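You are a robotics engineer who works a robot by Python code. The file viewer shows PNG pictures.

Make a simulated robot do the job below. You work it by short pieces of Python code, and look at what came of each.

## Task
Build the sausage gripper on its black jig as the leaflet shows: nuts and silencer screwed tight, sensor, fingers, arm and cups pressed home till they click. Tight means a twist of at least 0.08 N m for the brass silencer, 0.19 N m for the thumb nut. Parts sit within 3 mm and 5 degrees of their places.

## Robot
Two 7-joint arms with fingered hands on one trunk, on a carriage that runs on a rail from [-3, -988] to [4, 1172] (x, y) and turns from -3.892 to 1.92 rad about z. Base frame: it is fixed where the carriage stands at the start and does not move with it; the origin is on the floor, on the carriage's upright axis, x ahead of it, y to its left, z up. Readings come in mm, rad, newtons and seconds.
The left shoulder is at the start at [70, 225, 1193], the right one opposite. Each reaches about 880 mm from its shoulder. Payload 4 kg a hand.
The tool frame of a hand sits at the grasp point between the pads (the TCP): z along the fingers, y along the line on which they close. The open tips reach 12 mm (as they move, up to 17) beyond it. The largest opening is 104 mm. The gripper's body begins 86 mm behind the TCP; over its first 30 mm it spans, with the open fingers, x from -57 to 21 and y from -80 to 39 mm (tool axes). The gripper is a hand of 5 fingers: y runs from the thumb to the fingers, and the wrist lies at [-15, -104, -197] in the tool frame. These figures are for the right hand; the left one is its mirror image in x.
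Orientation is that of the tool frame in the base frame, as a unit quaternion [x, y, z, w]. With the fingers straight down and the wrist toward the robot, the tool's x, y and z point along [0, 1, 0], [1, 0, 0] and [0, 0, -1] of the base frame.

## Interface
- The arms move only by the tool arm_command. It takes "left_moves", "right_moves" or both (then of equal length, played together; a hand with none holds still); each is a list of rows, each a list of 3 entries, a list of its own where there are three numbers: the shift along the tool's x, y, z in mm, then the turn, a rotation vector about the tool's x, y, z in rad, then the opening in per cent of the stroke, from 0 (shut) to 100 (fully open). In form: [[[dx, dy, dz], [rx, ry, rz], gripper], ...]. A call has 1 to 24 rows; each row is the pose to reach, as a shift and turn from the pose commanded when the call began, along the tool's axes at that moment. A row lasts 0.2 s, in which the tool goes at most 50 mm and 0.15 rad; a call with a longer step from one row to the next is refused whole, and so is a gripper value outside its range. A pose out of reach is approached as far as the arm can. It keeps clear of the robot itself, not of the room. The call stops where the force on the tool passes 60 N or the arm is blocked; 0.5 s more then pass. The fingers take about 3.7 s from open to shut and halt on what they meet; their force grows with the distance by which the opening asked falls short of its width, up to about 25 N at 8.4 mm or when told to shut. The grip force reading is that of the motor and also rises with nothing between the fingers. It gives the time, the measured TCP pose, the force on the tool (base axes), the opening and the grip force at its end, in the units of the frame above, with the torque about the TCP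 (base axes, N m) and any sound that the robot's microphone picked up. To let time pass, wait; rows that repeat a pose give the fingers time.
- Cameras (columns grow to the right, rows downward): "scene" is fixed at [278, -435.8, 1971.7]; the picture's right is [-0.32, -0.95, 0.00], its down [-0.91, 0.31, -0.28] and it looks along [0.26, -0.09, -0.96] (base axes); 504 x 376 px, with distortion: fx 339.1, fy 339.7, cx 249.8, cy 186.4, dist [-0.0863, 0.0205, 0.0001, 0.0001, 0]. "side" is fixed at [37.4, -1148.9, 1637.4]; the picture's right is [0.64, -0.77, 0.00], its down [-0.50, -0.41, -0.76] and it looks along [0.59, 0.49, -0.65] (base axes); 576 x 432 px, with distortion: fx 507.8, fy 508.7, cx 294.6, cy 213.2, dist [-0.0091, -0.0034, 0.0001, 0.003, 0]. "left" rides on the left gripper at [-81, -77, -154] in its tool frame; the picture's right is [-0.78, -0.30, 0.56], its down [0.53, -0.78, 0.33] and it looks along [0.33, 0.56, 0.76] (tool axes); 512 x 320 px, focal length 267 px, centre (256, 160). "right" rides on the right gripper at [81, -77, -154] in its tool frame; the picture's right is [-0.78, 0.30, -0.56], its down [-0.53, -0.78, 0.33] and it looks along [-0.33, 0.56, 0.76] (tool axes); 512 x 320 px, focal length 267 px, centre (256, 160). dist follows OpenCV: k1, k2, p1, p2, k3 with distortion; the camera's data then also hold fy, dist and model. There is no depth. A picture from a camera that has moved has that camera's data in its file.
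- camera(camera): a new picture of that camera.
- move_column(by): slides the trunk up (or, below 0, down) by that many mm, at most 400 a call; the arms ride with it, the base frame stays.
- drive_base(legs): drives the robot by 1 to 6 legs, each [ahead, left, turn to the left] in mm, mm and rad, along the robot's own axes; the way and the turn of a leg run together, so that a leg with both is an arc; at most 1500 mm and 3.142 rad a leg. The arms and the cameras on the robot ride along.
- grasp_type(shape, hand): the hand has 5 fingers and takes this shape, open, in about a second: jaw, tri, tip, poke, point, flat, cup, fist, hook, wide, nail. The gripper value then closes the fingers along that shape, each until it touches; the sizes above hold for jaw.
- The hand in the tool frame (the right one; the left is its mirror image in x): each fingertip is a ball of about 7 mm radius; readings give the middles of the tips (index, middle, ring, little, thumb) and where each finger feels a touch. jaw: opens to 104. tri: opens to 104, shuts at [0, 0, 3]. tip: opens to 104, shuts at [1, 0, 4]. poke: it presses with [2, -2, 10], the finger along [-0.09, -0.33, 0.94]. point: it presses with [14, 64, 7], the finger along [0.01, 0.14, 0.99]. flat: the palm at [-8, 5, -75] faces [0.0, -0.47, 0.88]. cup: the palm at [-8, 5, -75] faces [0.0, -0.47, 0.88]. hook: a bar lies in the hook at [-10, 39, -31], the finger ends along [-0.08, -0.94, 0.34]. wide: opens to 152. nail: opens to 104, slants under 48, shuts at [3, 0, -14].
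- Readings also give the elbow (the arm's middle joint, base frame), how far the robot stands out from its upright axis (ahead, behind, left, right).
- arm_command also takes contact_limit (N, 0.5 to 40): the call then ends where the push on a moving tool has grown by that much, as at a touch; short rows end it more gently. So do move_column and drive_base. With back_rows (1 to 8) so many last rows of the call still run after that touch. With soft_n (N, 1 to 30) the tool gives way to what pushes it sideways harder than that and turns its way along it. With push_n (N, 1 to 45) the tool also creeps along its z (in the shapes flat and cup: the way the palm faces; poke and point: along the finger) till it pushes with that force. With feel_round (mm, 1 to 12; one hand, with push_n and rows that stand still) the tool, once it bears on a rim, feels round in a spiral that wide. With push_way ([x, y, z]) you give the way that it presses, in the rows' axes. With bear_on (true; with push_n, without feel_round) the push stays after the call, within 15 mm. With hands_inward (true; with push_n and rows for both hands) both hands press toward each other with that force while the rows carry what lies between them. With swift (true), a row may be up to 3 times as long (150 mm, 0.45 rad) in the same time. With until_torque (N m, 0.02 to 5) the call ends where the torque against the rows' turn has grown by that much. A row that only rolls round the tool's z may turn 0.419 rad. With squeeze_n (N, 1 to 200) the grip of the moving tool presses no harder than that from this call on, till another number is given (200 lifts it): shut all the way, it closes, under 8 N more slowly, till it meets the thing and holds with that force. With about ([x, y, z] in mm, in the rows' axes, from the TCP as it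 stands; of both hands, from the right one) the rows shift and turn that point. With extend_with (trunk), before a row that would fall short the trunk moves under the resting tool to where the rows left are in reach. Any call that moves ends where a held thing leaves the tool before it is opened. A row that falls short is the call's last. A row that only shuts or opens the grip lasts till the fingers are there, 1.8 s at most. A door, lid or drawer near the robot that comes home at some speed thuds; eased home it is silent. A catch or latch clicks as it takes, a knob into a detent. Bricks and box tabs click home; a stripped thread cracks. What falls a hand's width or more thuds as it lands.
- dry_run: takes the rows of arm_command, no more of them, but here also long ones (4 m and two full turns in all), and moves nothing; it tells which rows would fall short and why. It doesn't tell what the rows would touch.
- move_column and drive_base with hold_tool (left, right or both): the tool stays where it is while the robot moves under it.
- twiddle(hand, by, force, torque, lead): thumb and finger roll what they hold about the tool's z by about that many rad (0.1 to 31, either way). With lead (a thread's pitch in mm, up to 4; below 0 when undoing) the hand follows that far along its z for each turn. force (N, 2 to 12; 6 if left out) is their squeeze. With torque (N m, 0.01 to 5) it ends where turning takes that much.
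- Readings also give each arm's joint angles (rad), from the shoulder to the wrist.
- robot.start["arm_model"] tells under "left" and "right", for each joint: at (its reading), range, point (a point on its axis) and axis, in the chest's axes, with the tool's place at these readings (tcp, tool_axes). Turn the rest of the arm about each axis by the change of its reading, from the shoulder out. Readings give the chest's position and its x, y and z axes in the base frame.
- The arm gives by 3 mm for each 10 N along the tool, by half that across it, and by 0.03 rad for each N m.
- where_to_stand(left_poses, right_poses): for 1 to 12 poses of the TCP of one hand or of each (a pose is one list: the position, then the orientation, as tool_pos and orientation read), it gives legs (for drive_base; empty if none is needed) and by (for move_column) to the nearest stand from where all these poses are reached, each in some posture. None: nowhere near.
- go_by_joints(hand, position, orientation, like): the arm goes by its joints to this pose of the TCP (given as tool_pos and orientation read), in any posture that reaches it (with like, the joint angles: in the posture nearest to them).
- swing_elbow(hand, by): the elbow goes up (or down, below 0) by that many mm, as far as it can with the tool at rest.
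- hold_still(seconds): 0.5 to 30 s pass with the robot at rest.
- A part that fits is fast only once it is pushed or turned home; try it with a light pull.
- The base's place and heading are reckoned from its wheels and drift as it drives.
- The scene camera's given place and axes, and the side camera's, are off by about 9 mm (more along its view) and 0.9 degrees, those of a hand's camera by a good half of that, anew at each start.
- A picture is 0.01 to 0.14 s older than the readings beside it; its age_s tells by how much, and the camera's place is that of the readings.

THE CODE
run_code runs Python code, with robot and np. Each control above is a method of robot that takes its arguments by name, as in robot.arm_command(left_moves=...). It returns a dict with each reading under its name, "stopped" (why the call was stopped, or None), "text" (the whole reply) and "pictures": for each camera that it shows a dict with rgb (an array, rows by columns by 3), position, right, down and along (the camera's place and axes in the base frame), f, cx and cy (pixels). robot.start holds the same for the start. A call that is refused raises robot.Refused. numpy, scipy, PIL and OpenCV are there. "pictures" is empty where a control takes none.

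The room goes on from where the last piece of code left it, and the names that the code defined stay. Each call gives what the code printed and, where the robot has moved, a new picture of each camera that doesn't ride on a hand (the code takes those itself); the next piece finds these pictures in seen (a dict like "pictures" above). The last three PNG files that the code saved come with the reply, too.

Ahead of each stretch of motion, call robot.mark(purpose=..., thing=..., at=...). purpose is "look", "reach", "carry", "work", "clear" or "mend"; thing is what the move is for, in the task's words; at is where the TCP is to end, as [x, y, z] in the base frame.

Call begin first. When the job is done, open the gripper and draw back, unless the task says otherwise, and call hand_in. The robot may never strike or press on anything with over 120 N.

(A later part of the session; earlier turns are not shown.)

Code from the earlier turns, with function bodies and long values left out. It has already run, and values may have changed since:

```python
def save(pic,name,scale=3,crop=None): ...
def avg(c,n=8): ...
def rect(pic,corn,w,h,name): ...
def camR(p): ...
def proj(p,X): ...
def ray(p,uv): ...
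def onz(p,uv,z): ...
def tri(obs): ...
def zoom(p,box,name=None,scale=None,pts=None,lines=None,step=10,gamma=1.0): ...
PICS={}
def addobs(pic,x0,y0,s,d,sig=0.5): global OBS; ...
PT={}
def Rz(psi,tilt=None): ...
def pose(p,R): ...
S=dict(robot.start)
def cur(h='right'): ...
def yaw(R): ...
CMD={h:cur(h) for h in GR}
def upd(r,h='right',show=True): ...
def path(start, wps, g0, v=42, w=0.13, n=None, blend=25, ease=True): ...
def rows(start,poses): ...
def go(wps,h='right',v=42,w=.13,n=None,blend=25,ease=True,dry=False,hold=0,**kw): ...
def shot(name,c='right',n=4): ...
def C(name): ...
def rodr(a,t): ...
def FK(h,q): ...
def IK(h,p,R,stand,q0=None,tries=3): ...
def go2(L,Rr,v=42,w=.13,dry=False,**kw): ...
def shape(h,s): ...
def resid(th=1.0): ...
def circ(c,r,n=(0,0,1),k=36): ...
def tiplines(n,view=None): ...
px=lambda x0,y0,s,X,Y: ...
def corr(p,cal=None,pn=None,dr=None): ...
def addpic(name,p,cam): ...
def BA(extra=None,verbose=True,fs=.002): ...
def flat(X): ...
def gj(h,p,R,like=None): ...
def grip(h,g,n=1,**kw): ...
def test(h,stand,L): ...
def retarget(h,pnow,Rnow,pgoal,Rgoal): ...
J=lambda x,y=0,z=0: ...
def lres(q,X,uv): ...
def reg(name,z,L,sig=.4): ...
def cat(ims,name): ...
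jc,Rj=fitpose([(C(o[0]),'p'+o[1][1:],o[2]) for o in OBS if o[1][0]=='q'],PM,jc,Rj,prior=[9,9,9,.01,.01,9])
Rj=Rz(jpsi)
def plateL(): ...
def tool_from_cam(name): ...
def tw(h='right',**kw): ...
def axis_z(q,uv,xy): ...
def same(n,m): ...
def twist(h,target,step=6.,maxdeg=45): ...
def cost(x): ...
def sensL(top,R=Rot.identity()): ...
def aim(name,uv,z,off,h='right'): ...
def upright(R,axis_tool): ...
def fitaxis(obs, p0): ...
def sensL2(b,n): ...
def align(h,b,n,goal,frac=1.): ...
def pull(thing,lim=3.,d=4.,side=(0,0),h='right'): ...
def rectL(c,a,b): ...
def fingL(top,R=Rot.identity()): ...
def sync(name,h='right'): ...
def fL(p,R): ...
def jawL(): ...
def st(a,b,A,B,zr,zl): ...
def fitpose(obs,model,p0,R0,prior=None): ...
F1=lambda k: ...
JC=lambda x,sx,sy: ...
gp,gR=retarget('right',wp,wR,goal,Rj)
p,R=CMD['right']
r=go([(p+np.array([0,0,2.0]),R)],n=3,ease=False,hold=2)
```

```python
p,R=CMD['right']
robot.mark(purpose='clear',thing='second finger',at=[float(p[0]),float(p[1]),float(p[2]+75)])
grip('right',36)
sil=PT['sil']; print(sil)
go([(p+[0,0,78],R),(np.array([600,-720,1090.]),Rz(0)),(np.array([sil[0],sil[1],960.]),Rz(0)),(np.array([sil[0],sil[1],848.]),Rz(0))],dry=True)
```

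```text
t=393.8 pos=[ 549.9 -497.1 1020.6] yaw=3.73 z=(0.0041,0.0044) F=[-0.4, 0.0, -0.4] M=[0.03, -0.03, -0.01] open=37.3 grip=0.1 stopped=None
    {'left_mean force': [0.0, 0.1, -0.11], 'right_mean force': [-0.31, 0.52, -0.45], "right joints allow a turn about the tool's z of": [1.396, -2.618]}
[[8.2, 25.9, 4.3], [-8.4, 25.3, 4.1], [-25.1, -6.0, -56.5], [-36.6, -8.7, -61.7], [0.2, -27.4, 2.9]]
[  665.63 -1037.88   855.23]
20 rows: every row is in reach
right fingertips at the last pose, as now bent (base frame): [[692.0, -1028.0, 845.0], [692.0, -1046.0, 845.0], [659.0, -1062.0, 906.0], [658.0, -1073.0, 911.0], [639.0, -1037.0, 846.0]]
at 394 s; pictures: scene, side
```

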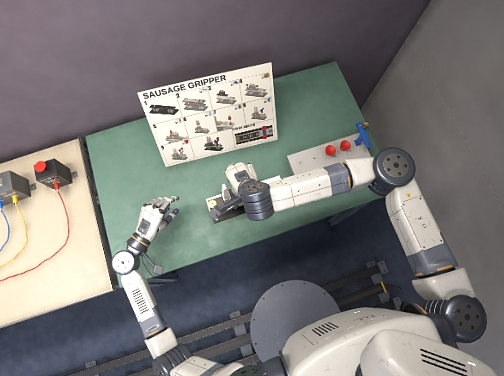

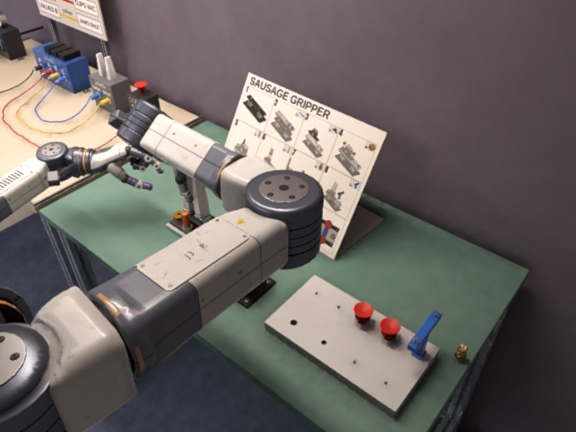

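```python
robot.mark(purpose='reach',thing='brass silencer',at=[float(sil[0]),float(sil[1]),849.])
r=go([(p+[0,0,80],R),(np.array([580,-700,1095.]),Rz(0)),(np.array([sil[0]-5,sil[1]+15,1000.]),Rz(-5)),(np.array([sil[0],sil[1],955.]),Rz(-5))])
shape('right','tip')
shot('r54'); shot('s18','side'); shot('l39','left'); same('l39','l34')
zoom(C('r54'),(0,0,512,320),'a.png',scale=2,step=50,pts=[sil,PT['armF'],PT['armN']])
u,v=proj(C('r54'),sil); zoom(C('r54'),(u-40,v-30,u+30,v+30),'b.png',scale=14,pts=[sil,[sil[0],sil[1],821]]); print(u,v)
zoom(C('l39'),(256,0,512,260),'c.png',scale=4,step=20)
```

```text
t=397.9 pos=[  664.2 -1038.6   955.6] yaw=-4.62 z=(-0.0028,0.0001) F=[-0.3, -0.6, 0.6] M=[0.0, 0.0, 0.02] open=37.3 grip=0.1 stopped=None
    {"right joints allow a turn about the tool's z of": [1.92, -1.222]}
t=398.8 pos=[  664.4 -1038.7   955.2] yaw=-4.62 z=(-0.0028,0.0001) F=[0.0, -0.4, -0.5] M=[-0.02, -0.02, -0.01] open=102.8 grip=0.2 stopped=None
[[0.0, 56.8, 2.4], [-8.6, -4.7, -45.2], [-26.1, -6.7, -55.0], [-36.6, -8.7, -61.7], [-0.3, -58.6, 2.3]]
198.70224227088636 224.25680693042335
at 399 s; pictures: scene, side, a.png, b.png, c.png
```

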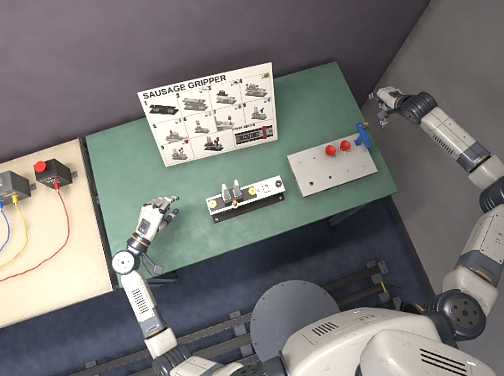

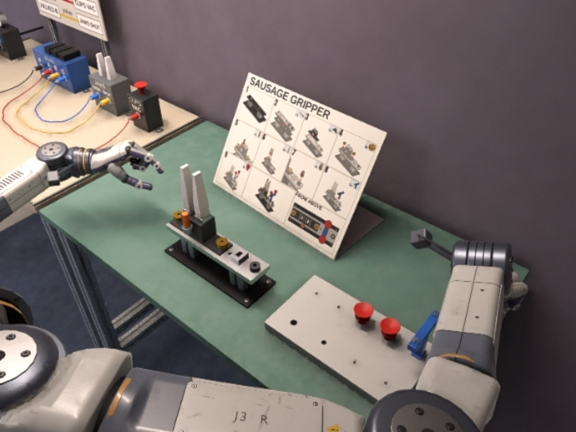

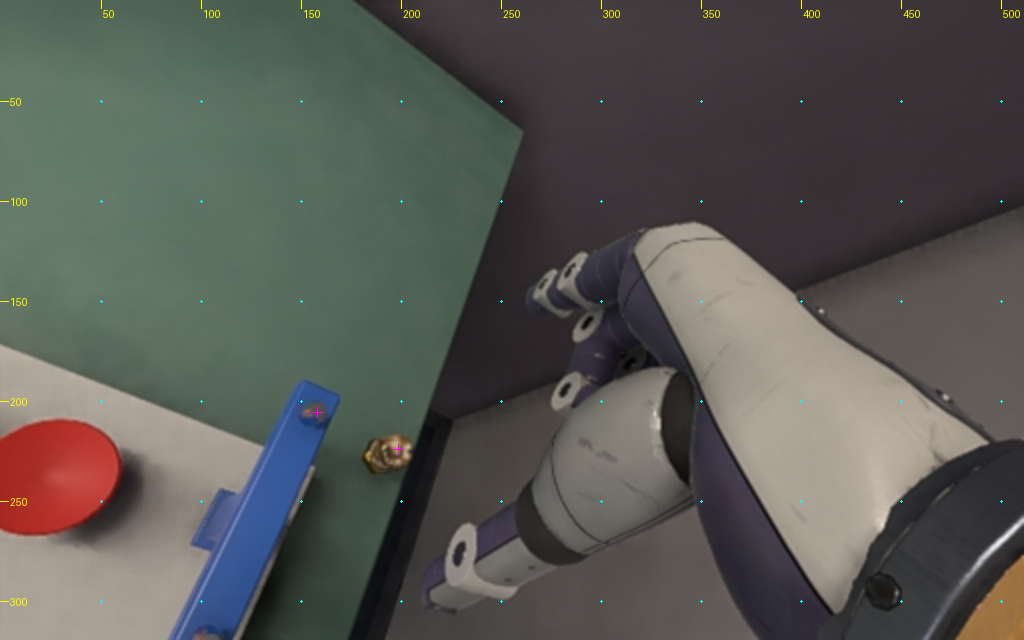

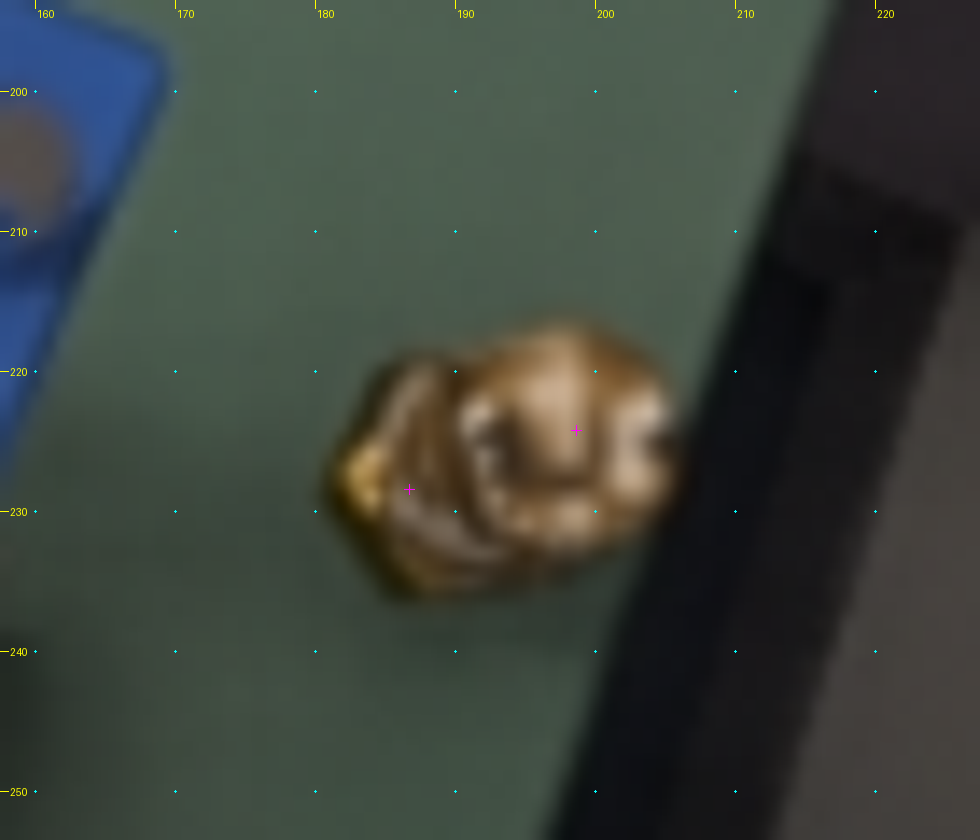

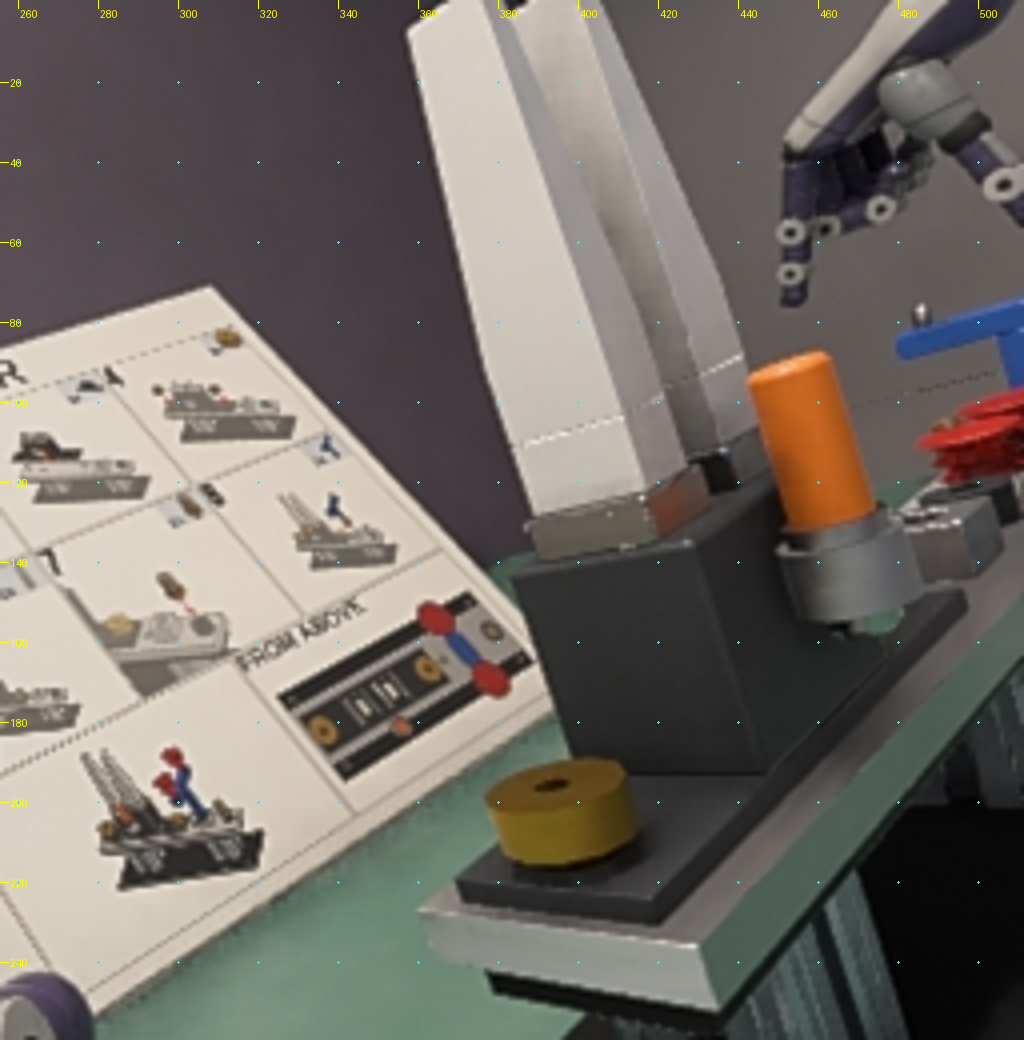

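```python
ims=[]
for n in PICS:
    q=C(n)
    try:
        u,v=proj(q,sil-[0,0,15])
    except Exception as e: continue
    H,W=q['rgb'].shape[:2]
    d=(sil-q['position'])@np.array(q['along'])
    if d>0 and 15<u<W-15 and 15<v<H-15: print(n,round(u),round(v),round(d),end=' | ')
def vz(n,X,hw=22,s=14,**k):
    q=C(n); u,v=proj(q,X); return zoom(q,(u-hw,v-hw,u+hw,v+hw),scale=s,**k)
print([n for n in PICS if n[0]=='s'])
cat([vz('s17',sil-[0,0,15],hw=16,s=20,gamma=.7),vz('r54',sil-[0,0,15],hw=20,s=16,gamma=.6)],'a.png')
```

```text
scene0 365 125 1239 | side0 461 351 925 | right0 379 226 770 | r1 447 302 700 | s1 461 351 925 | s2 461 351 925 | s3 461 351 925 | c1 365 125 1239 | s4 461 351 925 | s5 461 351 925 | r16 302 140 504 | r17 121 85 258 | s6 461 351 925 | r18 139 47 197 | r19 143 47 196 | r20 126 73 231 | r21 448 282 489 | s7 461 351 925 | r22 456 282 477 | s8 461 351 925 | r23 457 282 477 | s9 461 351 925 | r24 458 282 476 | s10 461 351 925 | r25 459 283 474 | s11 461 351 925 | r26 438 201 530 | s12 461 351 925 | r27 391 97 563 | r28 261 37 325 | r29 273 27 307 | r30 247 47 345 | s13 461 351 925 | r34 214 181 299 | r35 236 176 250 | l23 493 110 633 | s14 461 351 925 | r36 250 168 231 | r37 250 168 231 | r38 224 181 265 | l24 493 111 633 | s15 461 351 925 | l25 493 110 632 | l26 493 110 632 | l27 493 110 632 | l28 493 110 632 | l29 493 110 632 | r42 339 261 401 | l30 493 110 632 | r43 374 255 350 | r44 374 255 350 | r45 353 258 373 | r46 407 260 640 | l31 491 110 635 | s16 461 351 925 | r47 419 257 620 | l32 491 110 635 | l33 491 110 635 | r48 359 272 416 | r49 378 274 393 | l34 491 110 634 | s17 461 351 925 | l35 491 110 634 | l36 491 110 634 | l37 491 110 634 | l38 491 110 634 | r54 193 226 275 | s18 461 351 925 | l39 491 110 634 | ['scene0', 'side0', 's1', 's2',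 's3', 's4', 's5', 's6', 's7', 's8', 's9', 's10', 's11', 's12', 's13', 's14', 's15', 's16', 's17', 's18']
at 399 s; pictures: a.png
```

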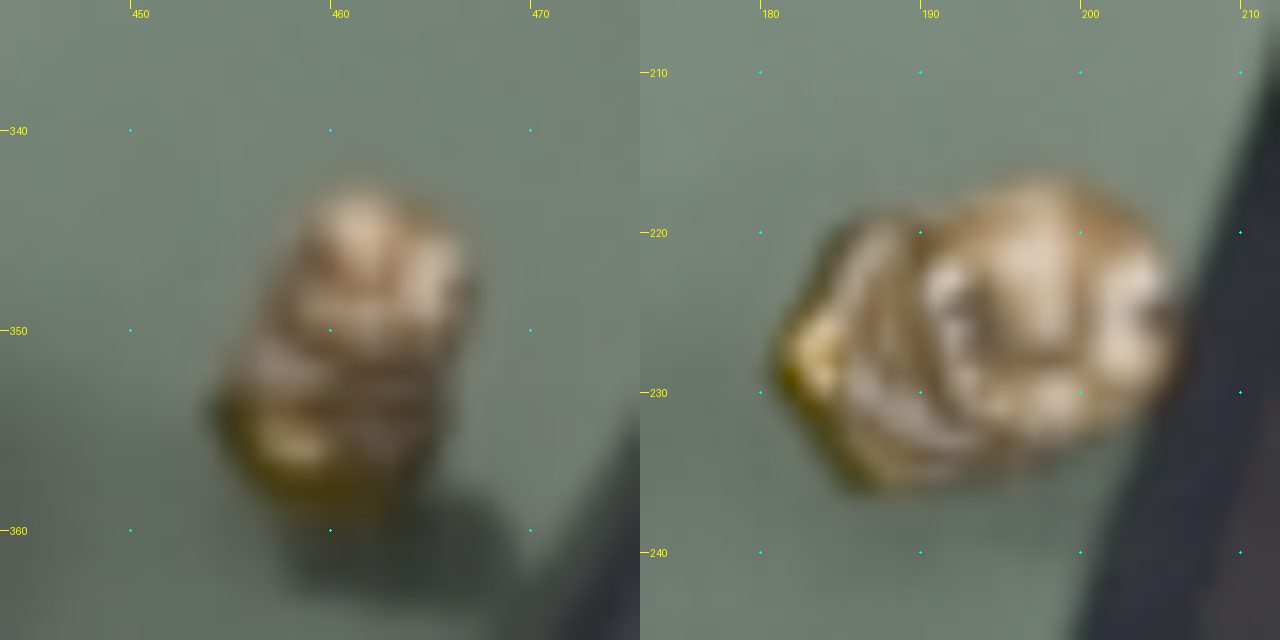

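```python
def silL(t,n=np.array([0,0,1.])):
    t=np.array(t,float)
    return [circ(t-2*n,7.5,n),circ(t-21*n,8,n),circ(t-26*n,9.8,n),circ(t-34*n,4.5,n)]
A=[vz(n,sil-[0,0,15],hw=22,s=10,gamma=.7) for n in ('r18','r36','r43')]
B=[vz(n,sil-[0,0,15],hw=22,s=10,gamma=.7,lines=silL(sil)) for n in ('r18','r36','r43')]
cat(A,'a.png'); cat(B,'b.png')
```

```text
at 399 s; pictures: a.png, b.png
```

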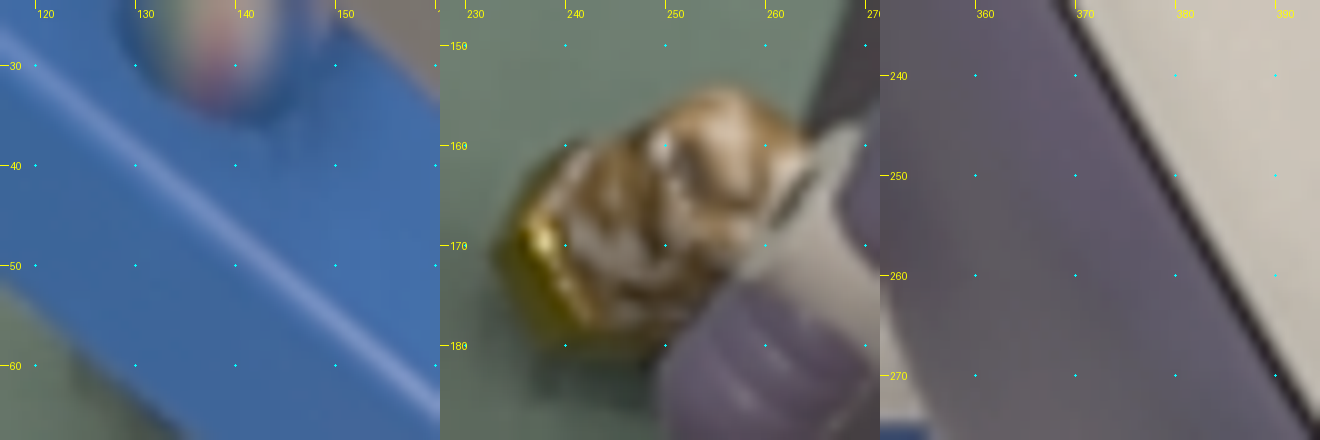

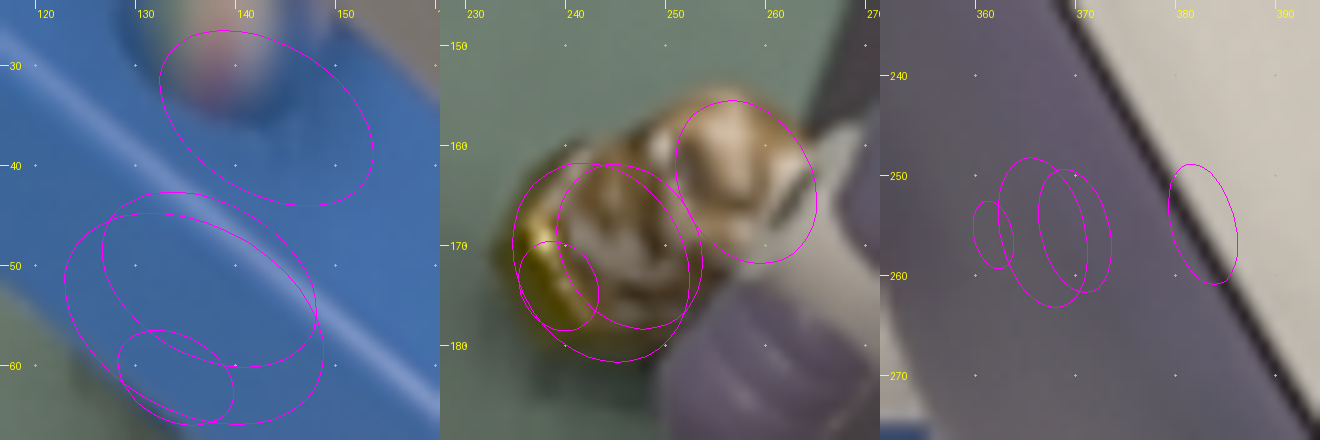

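```python
g=aim('r54',(198.4,224.6),854.5,[0,0,3.5-9]); print(g)
r=go([(np.array([g[0],g[1],880.]),Rz(-5),36)],v=25)
shot('r55'); q=C('r55'); u,v=proj(q,sil); print(u,v)
zoom(q,(195,180,275,245),'a.png',scale=14,lines=silL(sil),gamma=.7)
```

```text
seen [  665.39 -1037.94   854.5 ] in tool [  0.13   1.17 102.28] tool [  664.36 -1037.88   956.78] read [  664.4 -1038.7   955.2] cmd [  665.63 -1037.88   955.  ]
[  666.65 -1037.94   847.22]
t=401.4 pos=[  667.6 -1038.    880.8] yaw=-4.62 z=(-0.0028,0.0001) F=[-0.1, -0.6, 0.1] M=[-0.02, 0.01, 0.02] open=40.5 grip=1.6 stopped=None
    {"right joints allow a turn about the tool's z of": [1.745, -1.047]}
237.45770782354055 215.6547803710645
at 401 s; pictures: scene, side, a.png
```

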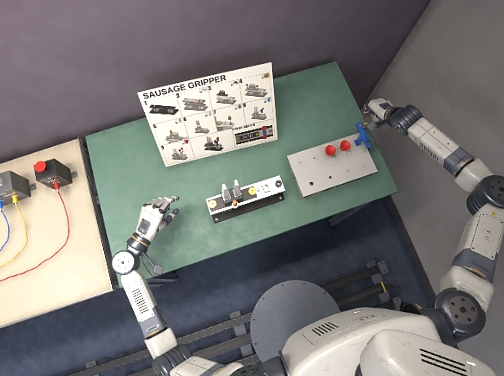

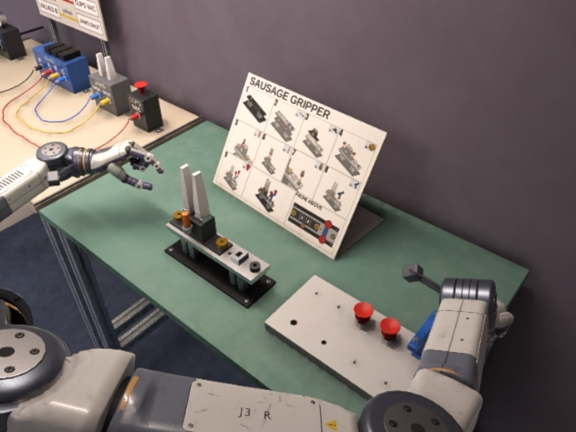

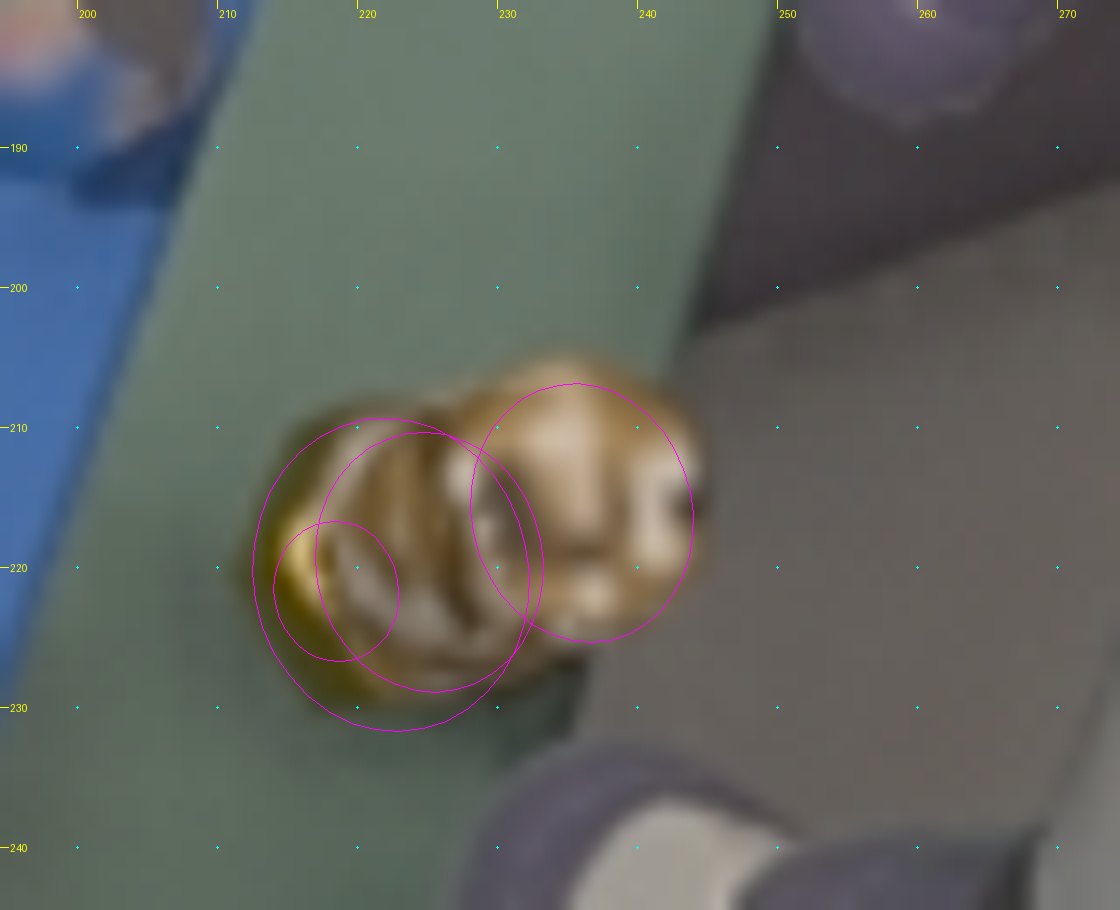

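```python
g=aim('r55',(235.7,215.2),853,[0.3,0,3.5-8.5]); print(g, S['right_fingertips'])
g=(g*2+np.array([666.65,-1037.94,g[2]]))/3; g[2]=847.0
r=go([(g,Rz(-5),32)],v=12,contact_limit=4)
shot('r56'); q=C('r56')
zoom(q,(205,165,295,245),'a.png',scale=12,lines=silL(sil)+tiplines('r56') if 0 else silL(sil),gamma=.7)
```

```text
seen [  666.19 -1037.31   853.  ] in tool [-2.12 -0.61 27.7 ] tool [  667.03 -1035.24   880.69] read [  667.6 -1038.    880.8] cmd [  666.65 -1037.94   880.  ]
[  665.77 -1040.32   847.31] [[-0.5, 25.7, 3.9], [-9.5, -4.5, -47.1], [-24.2, -8.0, -55.5], [-37.5, -7.6, -62.6], [-0.1, -27.9, 3.2]]
t=403.3 pos=[  666.3 -1038.4   848.1] yaw=-4.62 z=(-0.0015,-0.0014) F=[-0.3, 0.6, 0.1] M=[0.02, 0.01, 0.01] open=32.6 grip=0.1 stopped=None
    {"right joints allow a turn about the tool's z of": [1.745, 0.0]}
at 403 s; pictures: scene, side, a.png
```

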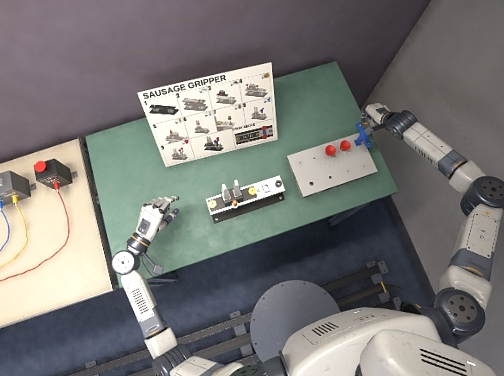

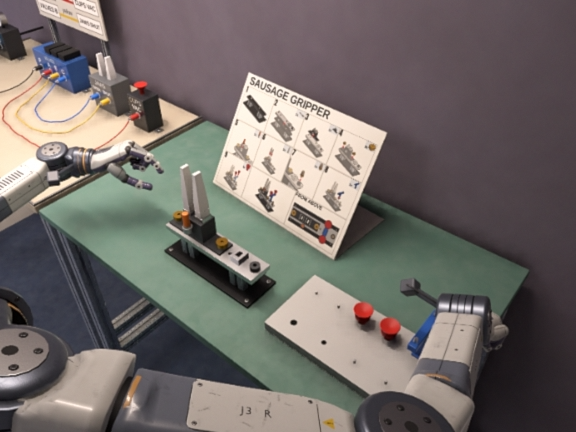

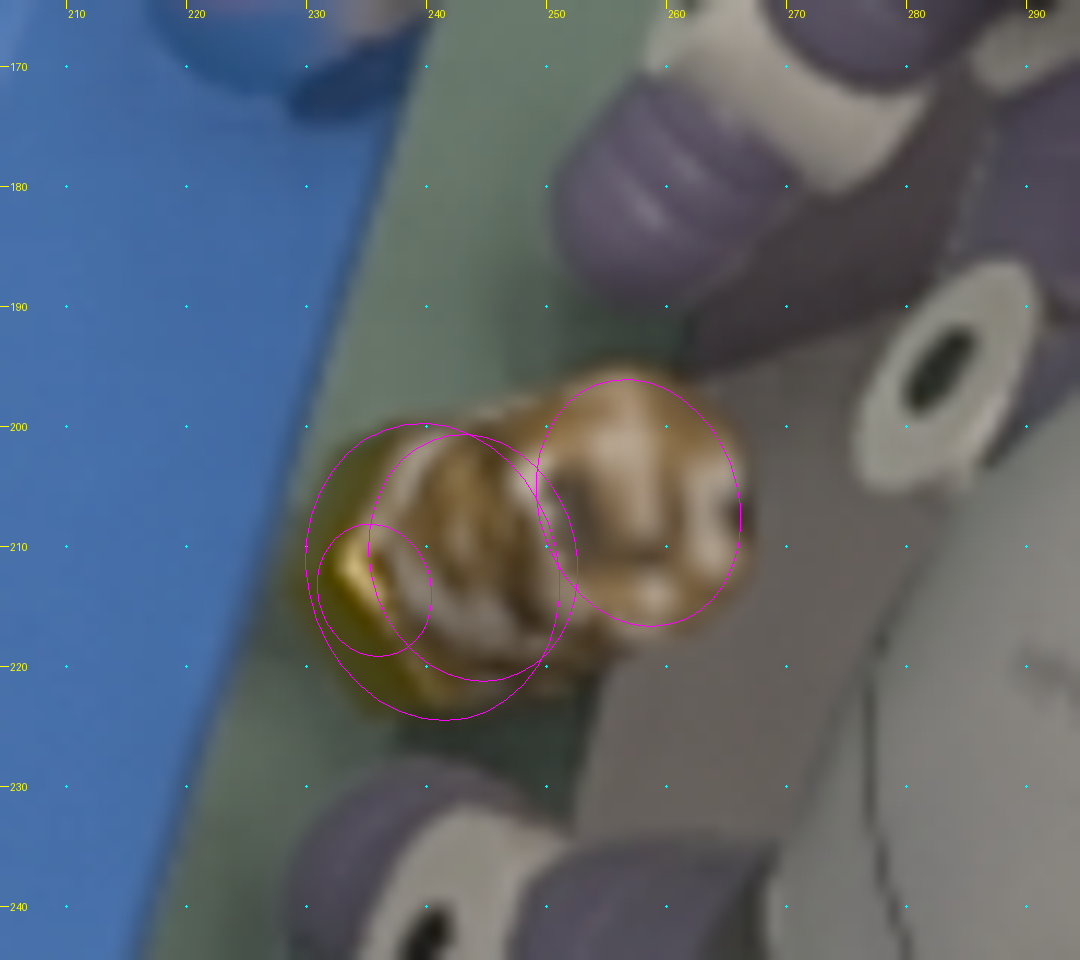

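```python
g2=aim('r56',(257.5,206.0),853,[0.3,0,3.5-8.5]); print(g2-CMD['right'][0], S['right_fingertips'])
print(tri([(C('r54'),(198.0,224.6)),(C('r55'),(235.7,215.2)),(C('r56'),(257.5,206.0)),(C('s17'),(462.6,346.8))]))
zoom(C('r56'),(205,165,295,255),'a.png',scale=10,lines=tiplines('r56'),gamma=.7)
```

```text
seen [  665.8  -1037.65   853.  ] in tool [-1.15  0.33 -4.89] tool [  665.56 -1036.49   848.1 ] read [  666.3 -1038.4   848.1] cmd [  666.07 -1039.52   847.  ]
[ 0.21 -1.47 -0.1 ] [[-0.2, 22.7, 4.2], [-9.5, -4.5, -47.1], [-25.4, -7.0, -54.8], [-36.1, -8.2, -62.7], [-0.1, -25.3, 3.3]]
(array([  666.22, -1038.01,   852.24]), array([-0.13, -0.44,  0.24,  0.44, -0.06, -0.13, -0.16,  0.12]))
at 403 s; pictures: a.png
```

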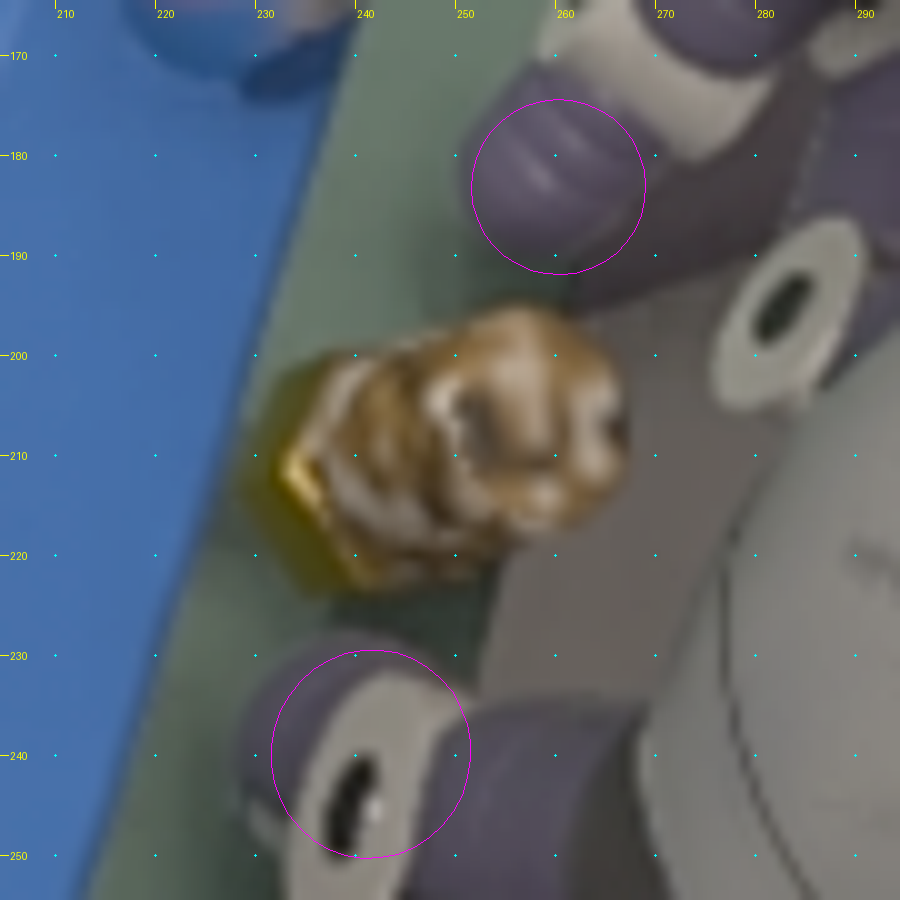

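```python
p,R=CMD['right']
r=go([(p+[1.0,-1.8,-0.6],R,25)],n=2,ease=False)
r=grip('right',0,n=2,squeeze_n=5)
shot('r57'); zoom(C('r57'),(205,165,295,255),'a.png',scale=10,gamma=.7)
```

```text
t=404.2 pos=[  667.4 -1040.2   848.5] yaw=-4.62 z=(-0.0028,0.0001) F=[0.0, 0.1, 0.3] M=[0.0, 0.02, 0.02] open=28.0 grip=0.1 stopped=None
    {"right joints allow a turn about the tool's z of": [1.745, 0.0]}
t=406.0 pos=[  667.5 -1040.2   848.7] yaw=-4.62 z=(-0.0028,0.0001) F=[0.6, 0.5, -0.2] M=[0.01, -0.02, 0.03] open=14.2 grip=4.8 stopped=None
    {'left_mean force': [0.12, 0.11, 0.17], 'right_mean force': [0.1, 0.07, 0.17], 'right_touch': [[2.0, 7.8, 3.6], None, None, None, [1.1, -9.2, 3.2]], "right joints allow a turn about the tool's z of": [1.745, 0.0]}
[[1.1, 13.9, 4.1], [-9.0, -4.4, -54.1], [-25.1, -7.2, -61.6], [-36.0, -7.4, -66.6], [0.6, -13.7, 3.0]]
at 406 s; pictures: scene, side, a.png
```

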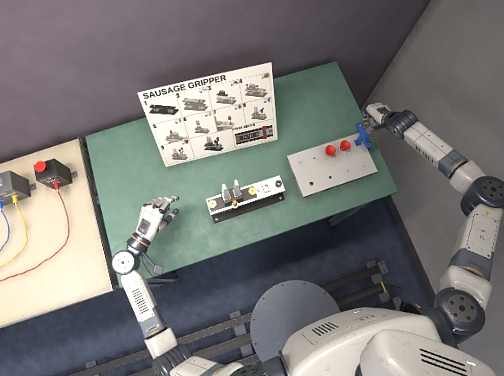

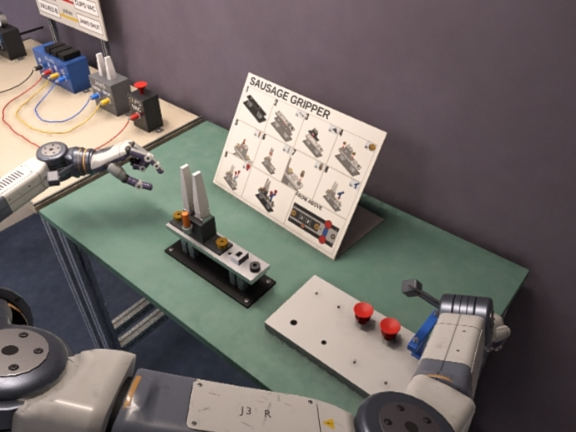

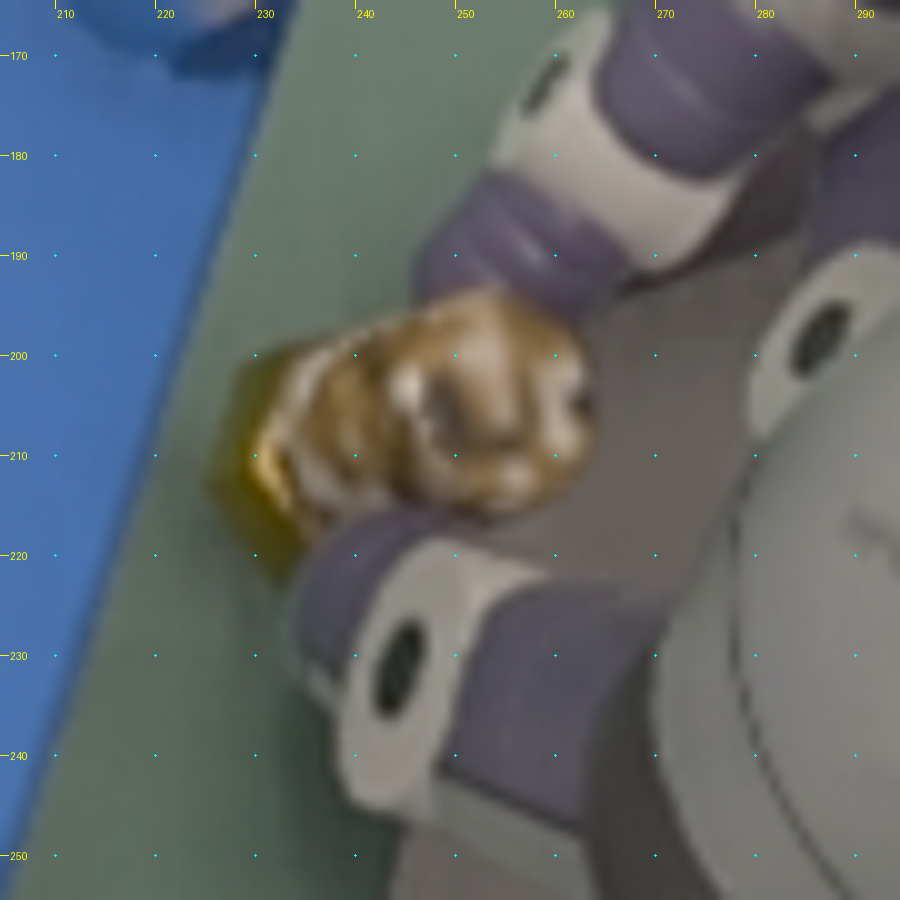

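```python
port=J(-115,0,12); p,R=CMD['right']
robot.mark(purpose='carry',thing='brass silencer',at=[float(port[0]),float(port[1]),930.])
Rp=Rz(20); off=Rp.apply([1.5,-0.3,0])
r=go([(p+[0,0,14],R)],v=7,ease=False)
if not r['stopped']:
    r=go([(p+[0,0,140],R),(np.array([600,-850,1000.]),Rz(8)),(port-off+[0,-15,80],Rp),(port-off+[0,0,42],Rp)],v=36)
shot('r58'); shot('l40','left'); same('l40','l34'); shot('s19','side')
def portL(): return [circ(J(-115,0,12),12),circ(J(-115,0,12),4.6),np.array([J(-72+a*7,b*7,15.6) for a,b in((1,1),(1,-1),(-1,-1),(-1,1),(1,1))]),np.array([J(-72+a*14,b*14,15.6) for a,b in((1,1),(1,-1),(-1,-1),(-1,1),(1,1))])]
zoom(C('r58'),(150,160,290,260),'a.png',scale=9,gamma=.7,lines=portL())
zoom(C('l40'),(452,50,512,150),'b.png',scale=10,gamma=.7,lines=portL())
```

```text
t=406.8 pos=[  667.8 -1041.2   861.2] yaw=-4.62 z=(0.0014,-0.0015) F=[-0.1, 0.7, 0.0] M=[-0.03, 0.01, 0.01] open=14.2 grip=5.3 stopped=None
    {'right_touch': [[2.2, 7.8, 4.2], None, None, None, [1.2, -9.4, 3.3]], "right joints allow a turn about the tool's z of": [1.745, -0.175]}
t=410.7 pos=[ 546.2 -638.9  946.1] yaw=19.79 z=(-0.0023,-0.0033) F=[0.5, -1.0, -0.2] M=[0.0, 0.01, 0.0] open=11.8 grip=5.0 stopped=None
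    {'right_touch': [[2.0, 8.1, 3.8], None, None, None, [1.1, -9.0, 4.5]], "right joints allow a turn about the tool's z of": [2.269, -3.491]}
at 411 s; pictures: scene, side, a.png, b.png
```

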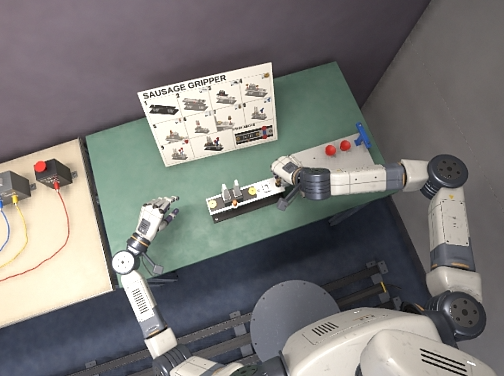

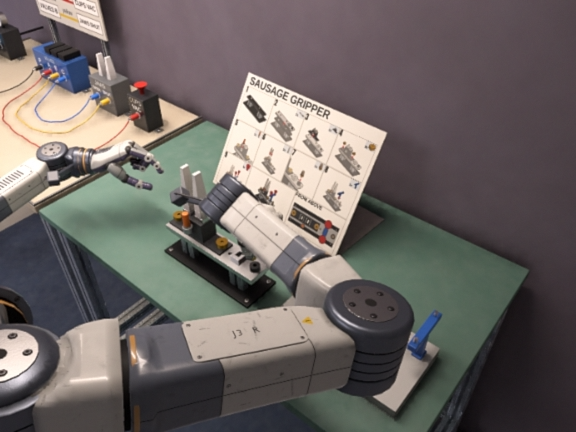

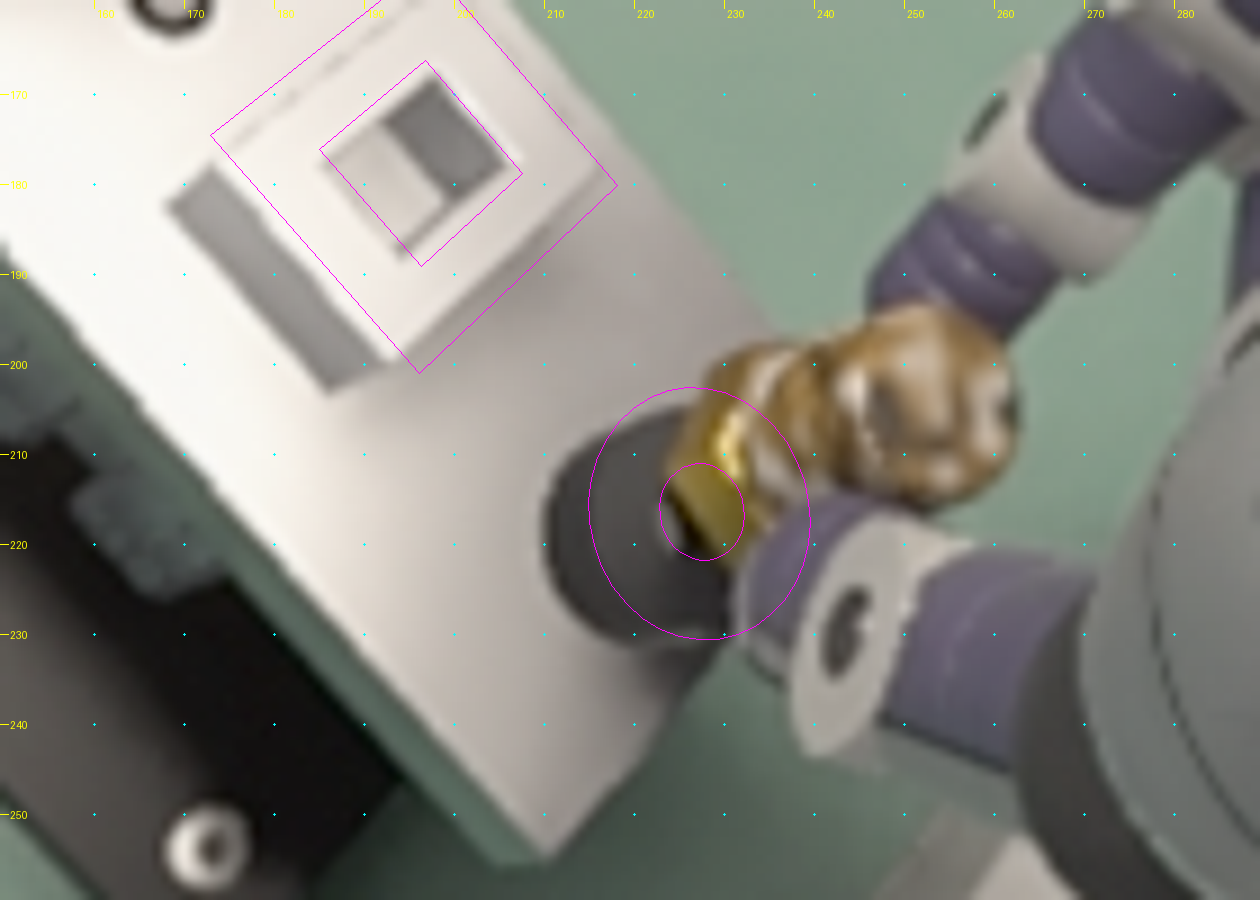

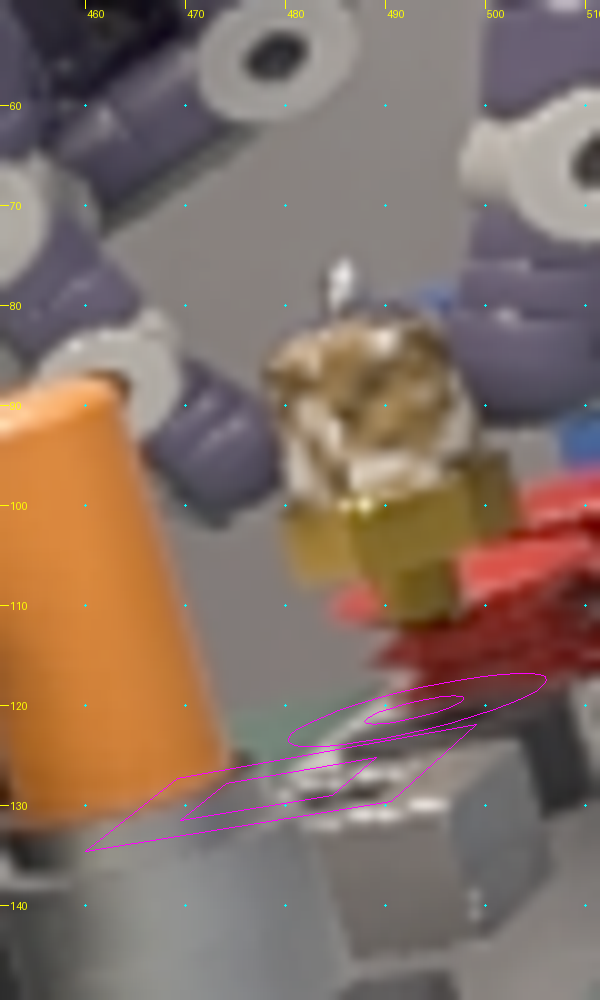

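```python
print({k:np.round(v,1) for k,v in PT.items()})
z=(150,160,9)
for nm,uv in dict(a=(434,74),b=(508,163),c=(400,256),d=(323,163)).items(): print(nm,Rj.inv().apply(onz(C('r58'),px(*z,*uv),907.6)-jc))
for nm,uv in dict(e=(210,163),f=(385,362),g=(598,172)).items(): print(nm,Rj.inv().apply(onz(C('r58'),px(*z,*uv),907.6)-jc))
print('base',[Rj.inv().apply(onz(C('r58'),px(*z,*uv),891.9)-jc) for uv in ((164,205),(329,396),(547,860))])
tl,tR=tool_from_cam('r58'); t=onz(C('r58'),(252.8,204.5),tl[2]+4.0); print(tl,t,t-port)
zoom(C('r58'),(205,175,275,240),'a.png',scale=14,gamma=.6,lines=silL(t+[0,0,2])+portL()[:2])
zoom(C('l39'),(452,90,512,160),'b.png',scale=14,gamma=.6)
```

```text
{'pFL': array([ 676.3, -278.5,  831.5]), 'pFR': array([ 684.6, -334.1,  831.6]), 'pNR': array([ 428.1, -374.7,  831.4]), 'pNL': array([ 419.3, -318.9,  831.6]), 'pHb': array([ 631. , -313.9,  831.7]), 'pHs': array([ 507.7, -333.3,  831.7]), 'pPort': array([ 438.2, -344.2,  843.8]), 'jsLF': array([ 514.4, -406.4,  829.7]), 'jsRF': array([ 512.9, -642.3,  829.7]), 'jtLB': array([ 569.7, -400.1,  879.6]), 'jtLF': array([ 526.6, -399.9,  879.7]), 'jtRF': array([ 525.1, -648.6,  879.5]), 'jtRB': array([ 567.9, -648.7,  879.6]), 'jbLF': array([ 503.3, -395. ,  826.9]), 'jbRF': array([ 501.9, -653.7,  827.1]), 'dB': array([ 548.3, -443.9,  889.2]), 'dS': array([ 547.9, -569. ,  889.3]), 'bHn': array([ 719.8, -135.6,  825.4]), 'bHf': array([ 851.6, -169.6,  825.3]), 'bNL': array([ 713.4, -113.5,  824.9]), 'bNR': array([ 703.2, -152.5,  825.1]), 'bFR': array([ 858.3, -192.5,  825.2]), 'bFL': array([ 868.2, -154.3,  825.3]), 'lBL': array([ 755.9, -291.5,  825. ]), 'pSf': array([ 663.6, -308.6,  849.2]), 'pSn': array([ 529.1, -329.8,  849.2]), 'bRing': array([ 793. , -123.7,  864.4]), 'tFL': array([981.3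, -31.6, 814.9]), 'yNL': array([ 486.2, -713.7,  843.5]), 'yNR': array([  484.6, -1004.5,   843.5]), 'yH1': array([ 521.2, -758.8,  843.5]), 'yH2': array([ 520.9, -831. ,  843.5]), 'nut1': array([ 553.9, -836.9,  858.7]), 'nut2': array([ 532.5, -972.8,  858.7]), 'f1': array([ 606.2, -749.3,  948.8]), 'f2': array([ 605.9, -804.5,  948.8]), 'cup1': array([ 605.8, -859.3,  878.5]), 'cup2': array([ 605.7, -917.5,  878.4]), 'sens': array([  619.6, -1040.5,   875.7]), 'sil': array([  665.6, -1037.9,   855.2]), 'lTL': array([ 907.7, -303.2, 1085.7]), 'lTR': array([ 874. , -722.6, 1085.4]), 'lBR': array([ 724.1, -710.6,  824.5]), 'tFR': array([  977.3, -1060.9,   814.8]), 'tNL': array([401.1, -28.8, 814.7]), 'btNL': array([ 760.5, -127.1,  875.5]), 'btNR': array([ 751.1, -164. ,  875.5]), 'btFL': array([ 820.8, -142. ,  875.5]), 'btFR': array([ 811.8, -179.7,  875.5]), 'bbNL': array([ 760.8, -127.1,  825.4]), 'bbNR': array([ 751.4, -164.3,  825.3]), 'lBack': array([ 950.4, -307.6,  821.1]), 'bT1': array([ 769.4, -148. ,  897.2]), 'bT2': array([ 803.9, -158.3,  897.2]), 'yFL': array([ 646.6, -714.5,  843.5]), 'pSock': array([ 480.9, -337.6,  846.9]), 'hNR': array([ 573.5, -652.6,  916.4]), 'hNL': array([ 518.3, -653. ,  914.5]), 'hPort': array([ 546.1, -637.7,  927.3]), 'hSock': array([ 546.2, -594.8,  930.4]), 'qFR': array([ 576.4, -395.4,  891.9]), 'qFL': array([ 519.8, -394.6,  892. ]), 'qHb': array([ 547.6, -445. ,  892. ]), 'qSf': array([ 548.6, -412.4,  908.4]), 'qHs': array([ 547. , -569.4,  891.9]), 'qSn': array([ 547.4, -547.3,  908.6]), 'qSock': array([ 546.4, -596.9,  907.7]), 'qPort': array([ 546.4, -639.8,  904.1]), 'qNL': array([ 518.2, -654.3,  891.7]), 'qNR': array([ 574.3, -654.7,  891.9]), 'yP1': array([ 520.1, -899.2,  849.8]), 'armF': array([ 646. , -980.4,  928.4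]), 'armN': array([ 574.2, -979.6,  928.6]), 'aRing': array([ 516.3, -479.1,  936.2]), 'aT2': array([ 546.4, -461.4,  971.7]), 'aT1': array([ 545.7, -497. ,  972.5])}
a [-66.43   6.72 -15.69]
b [-77.3    6.53 -15.69]
c [-77.01  -7.98 -15.69]
d [-66.14  -7.68 -15.69]
e [-59.81 -15.73 -15.69]
f [-83.13 -15.74 -15.69]
g [-83.77  13.31 -15.69]
base [array([-60.04, -14.89,   0.01]), array([-83.55, -15.2 ,   0.01]), array([-129.17,  -29.14,    0.01])]
[ 545.01 -638.11  946.31] [ 544.05 -635.87  950.31] [-2.31  3.89 46.4 ]
at 411 s; pictures: a.png, b.png
```

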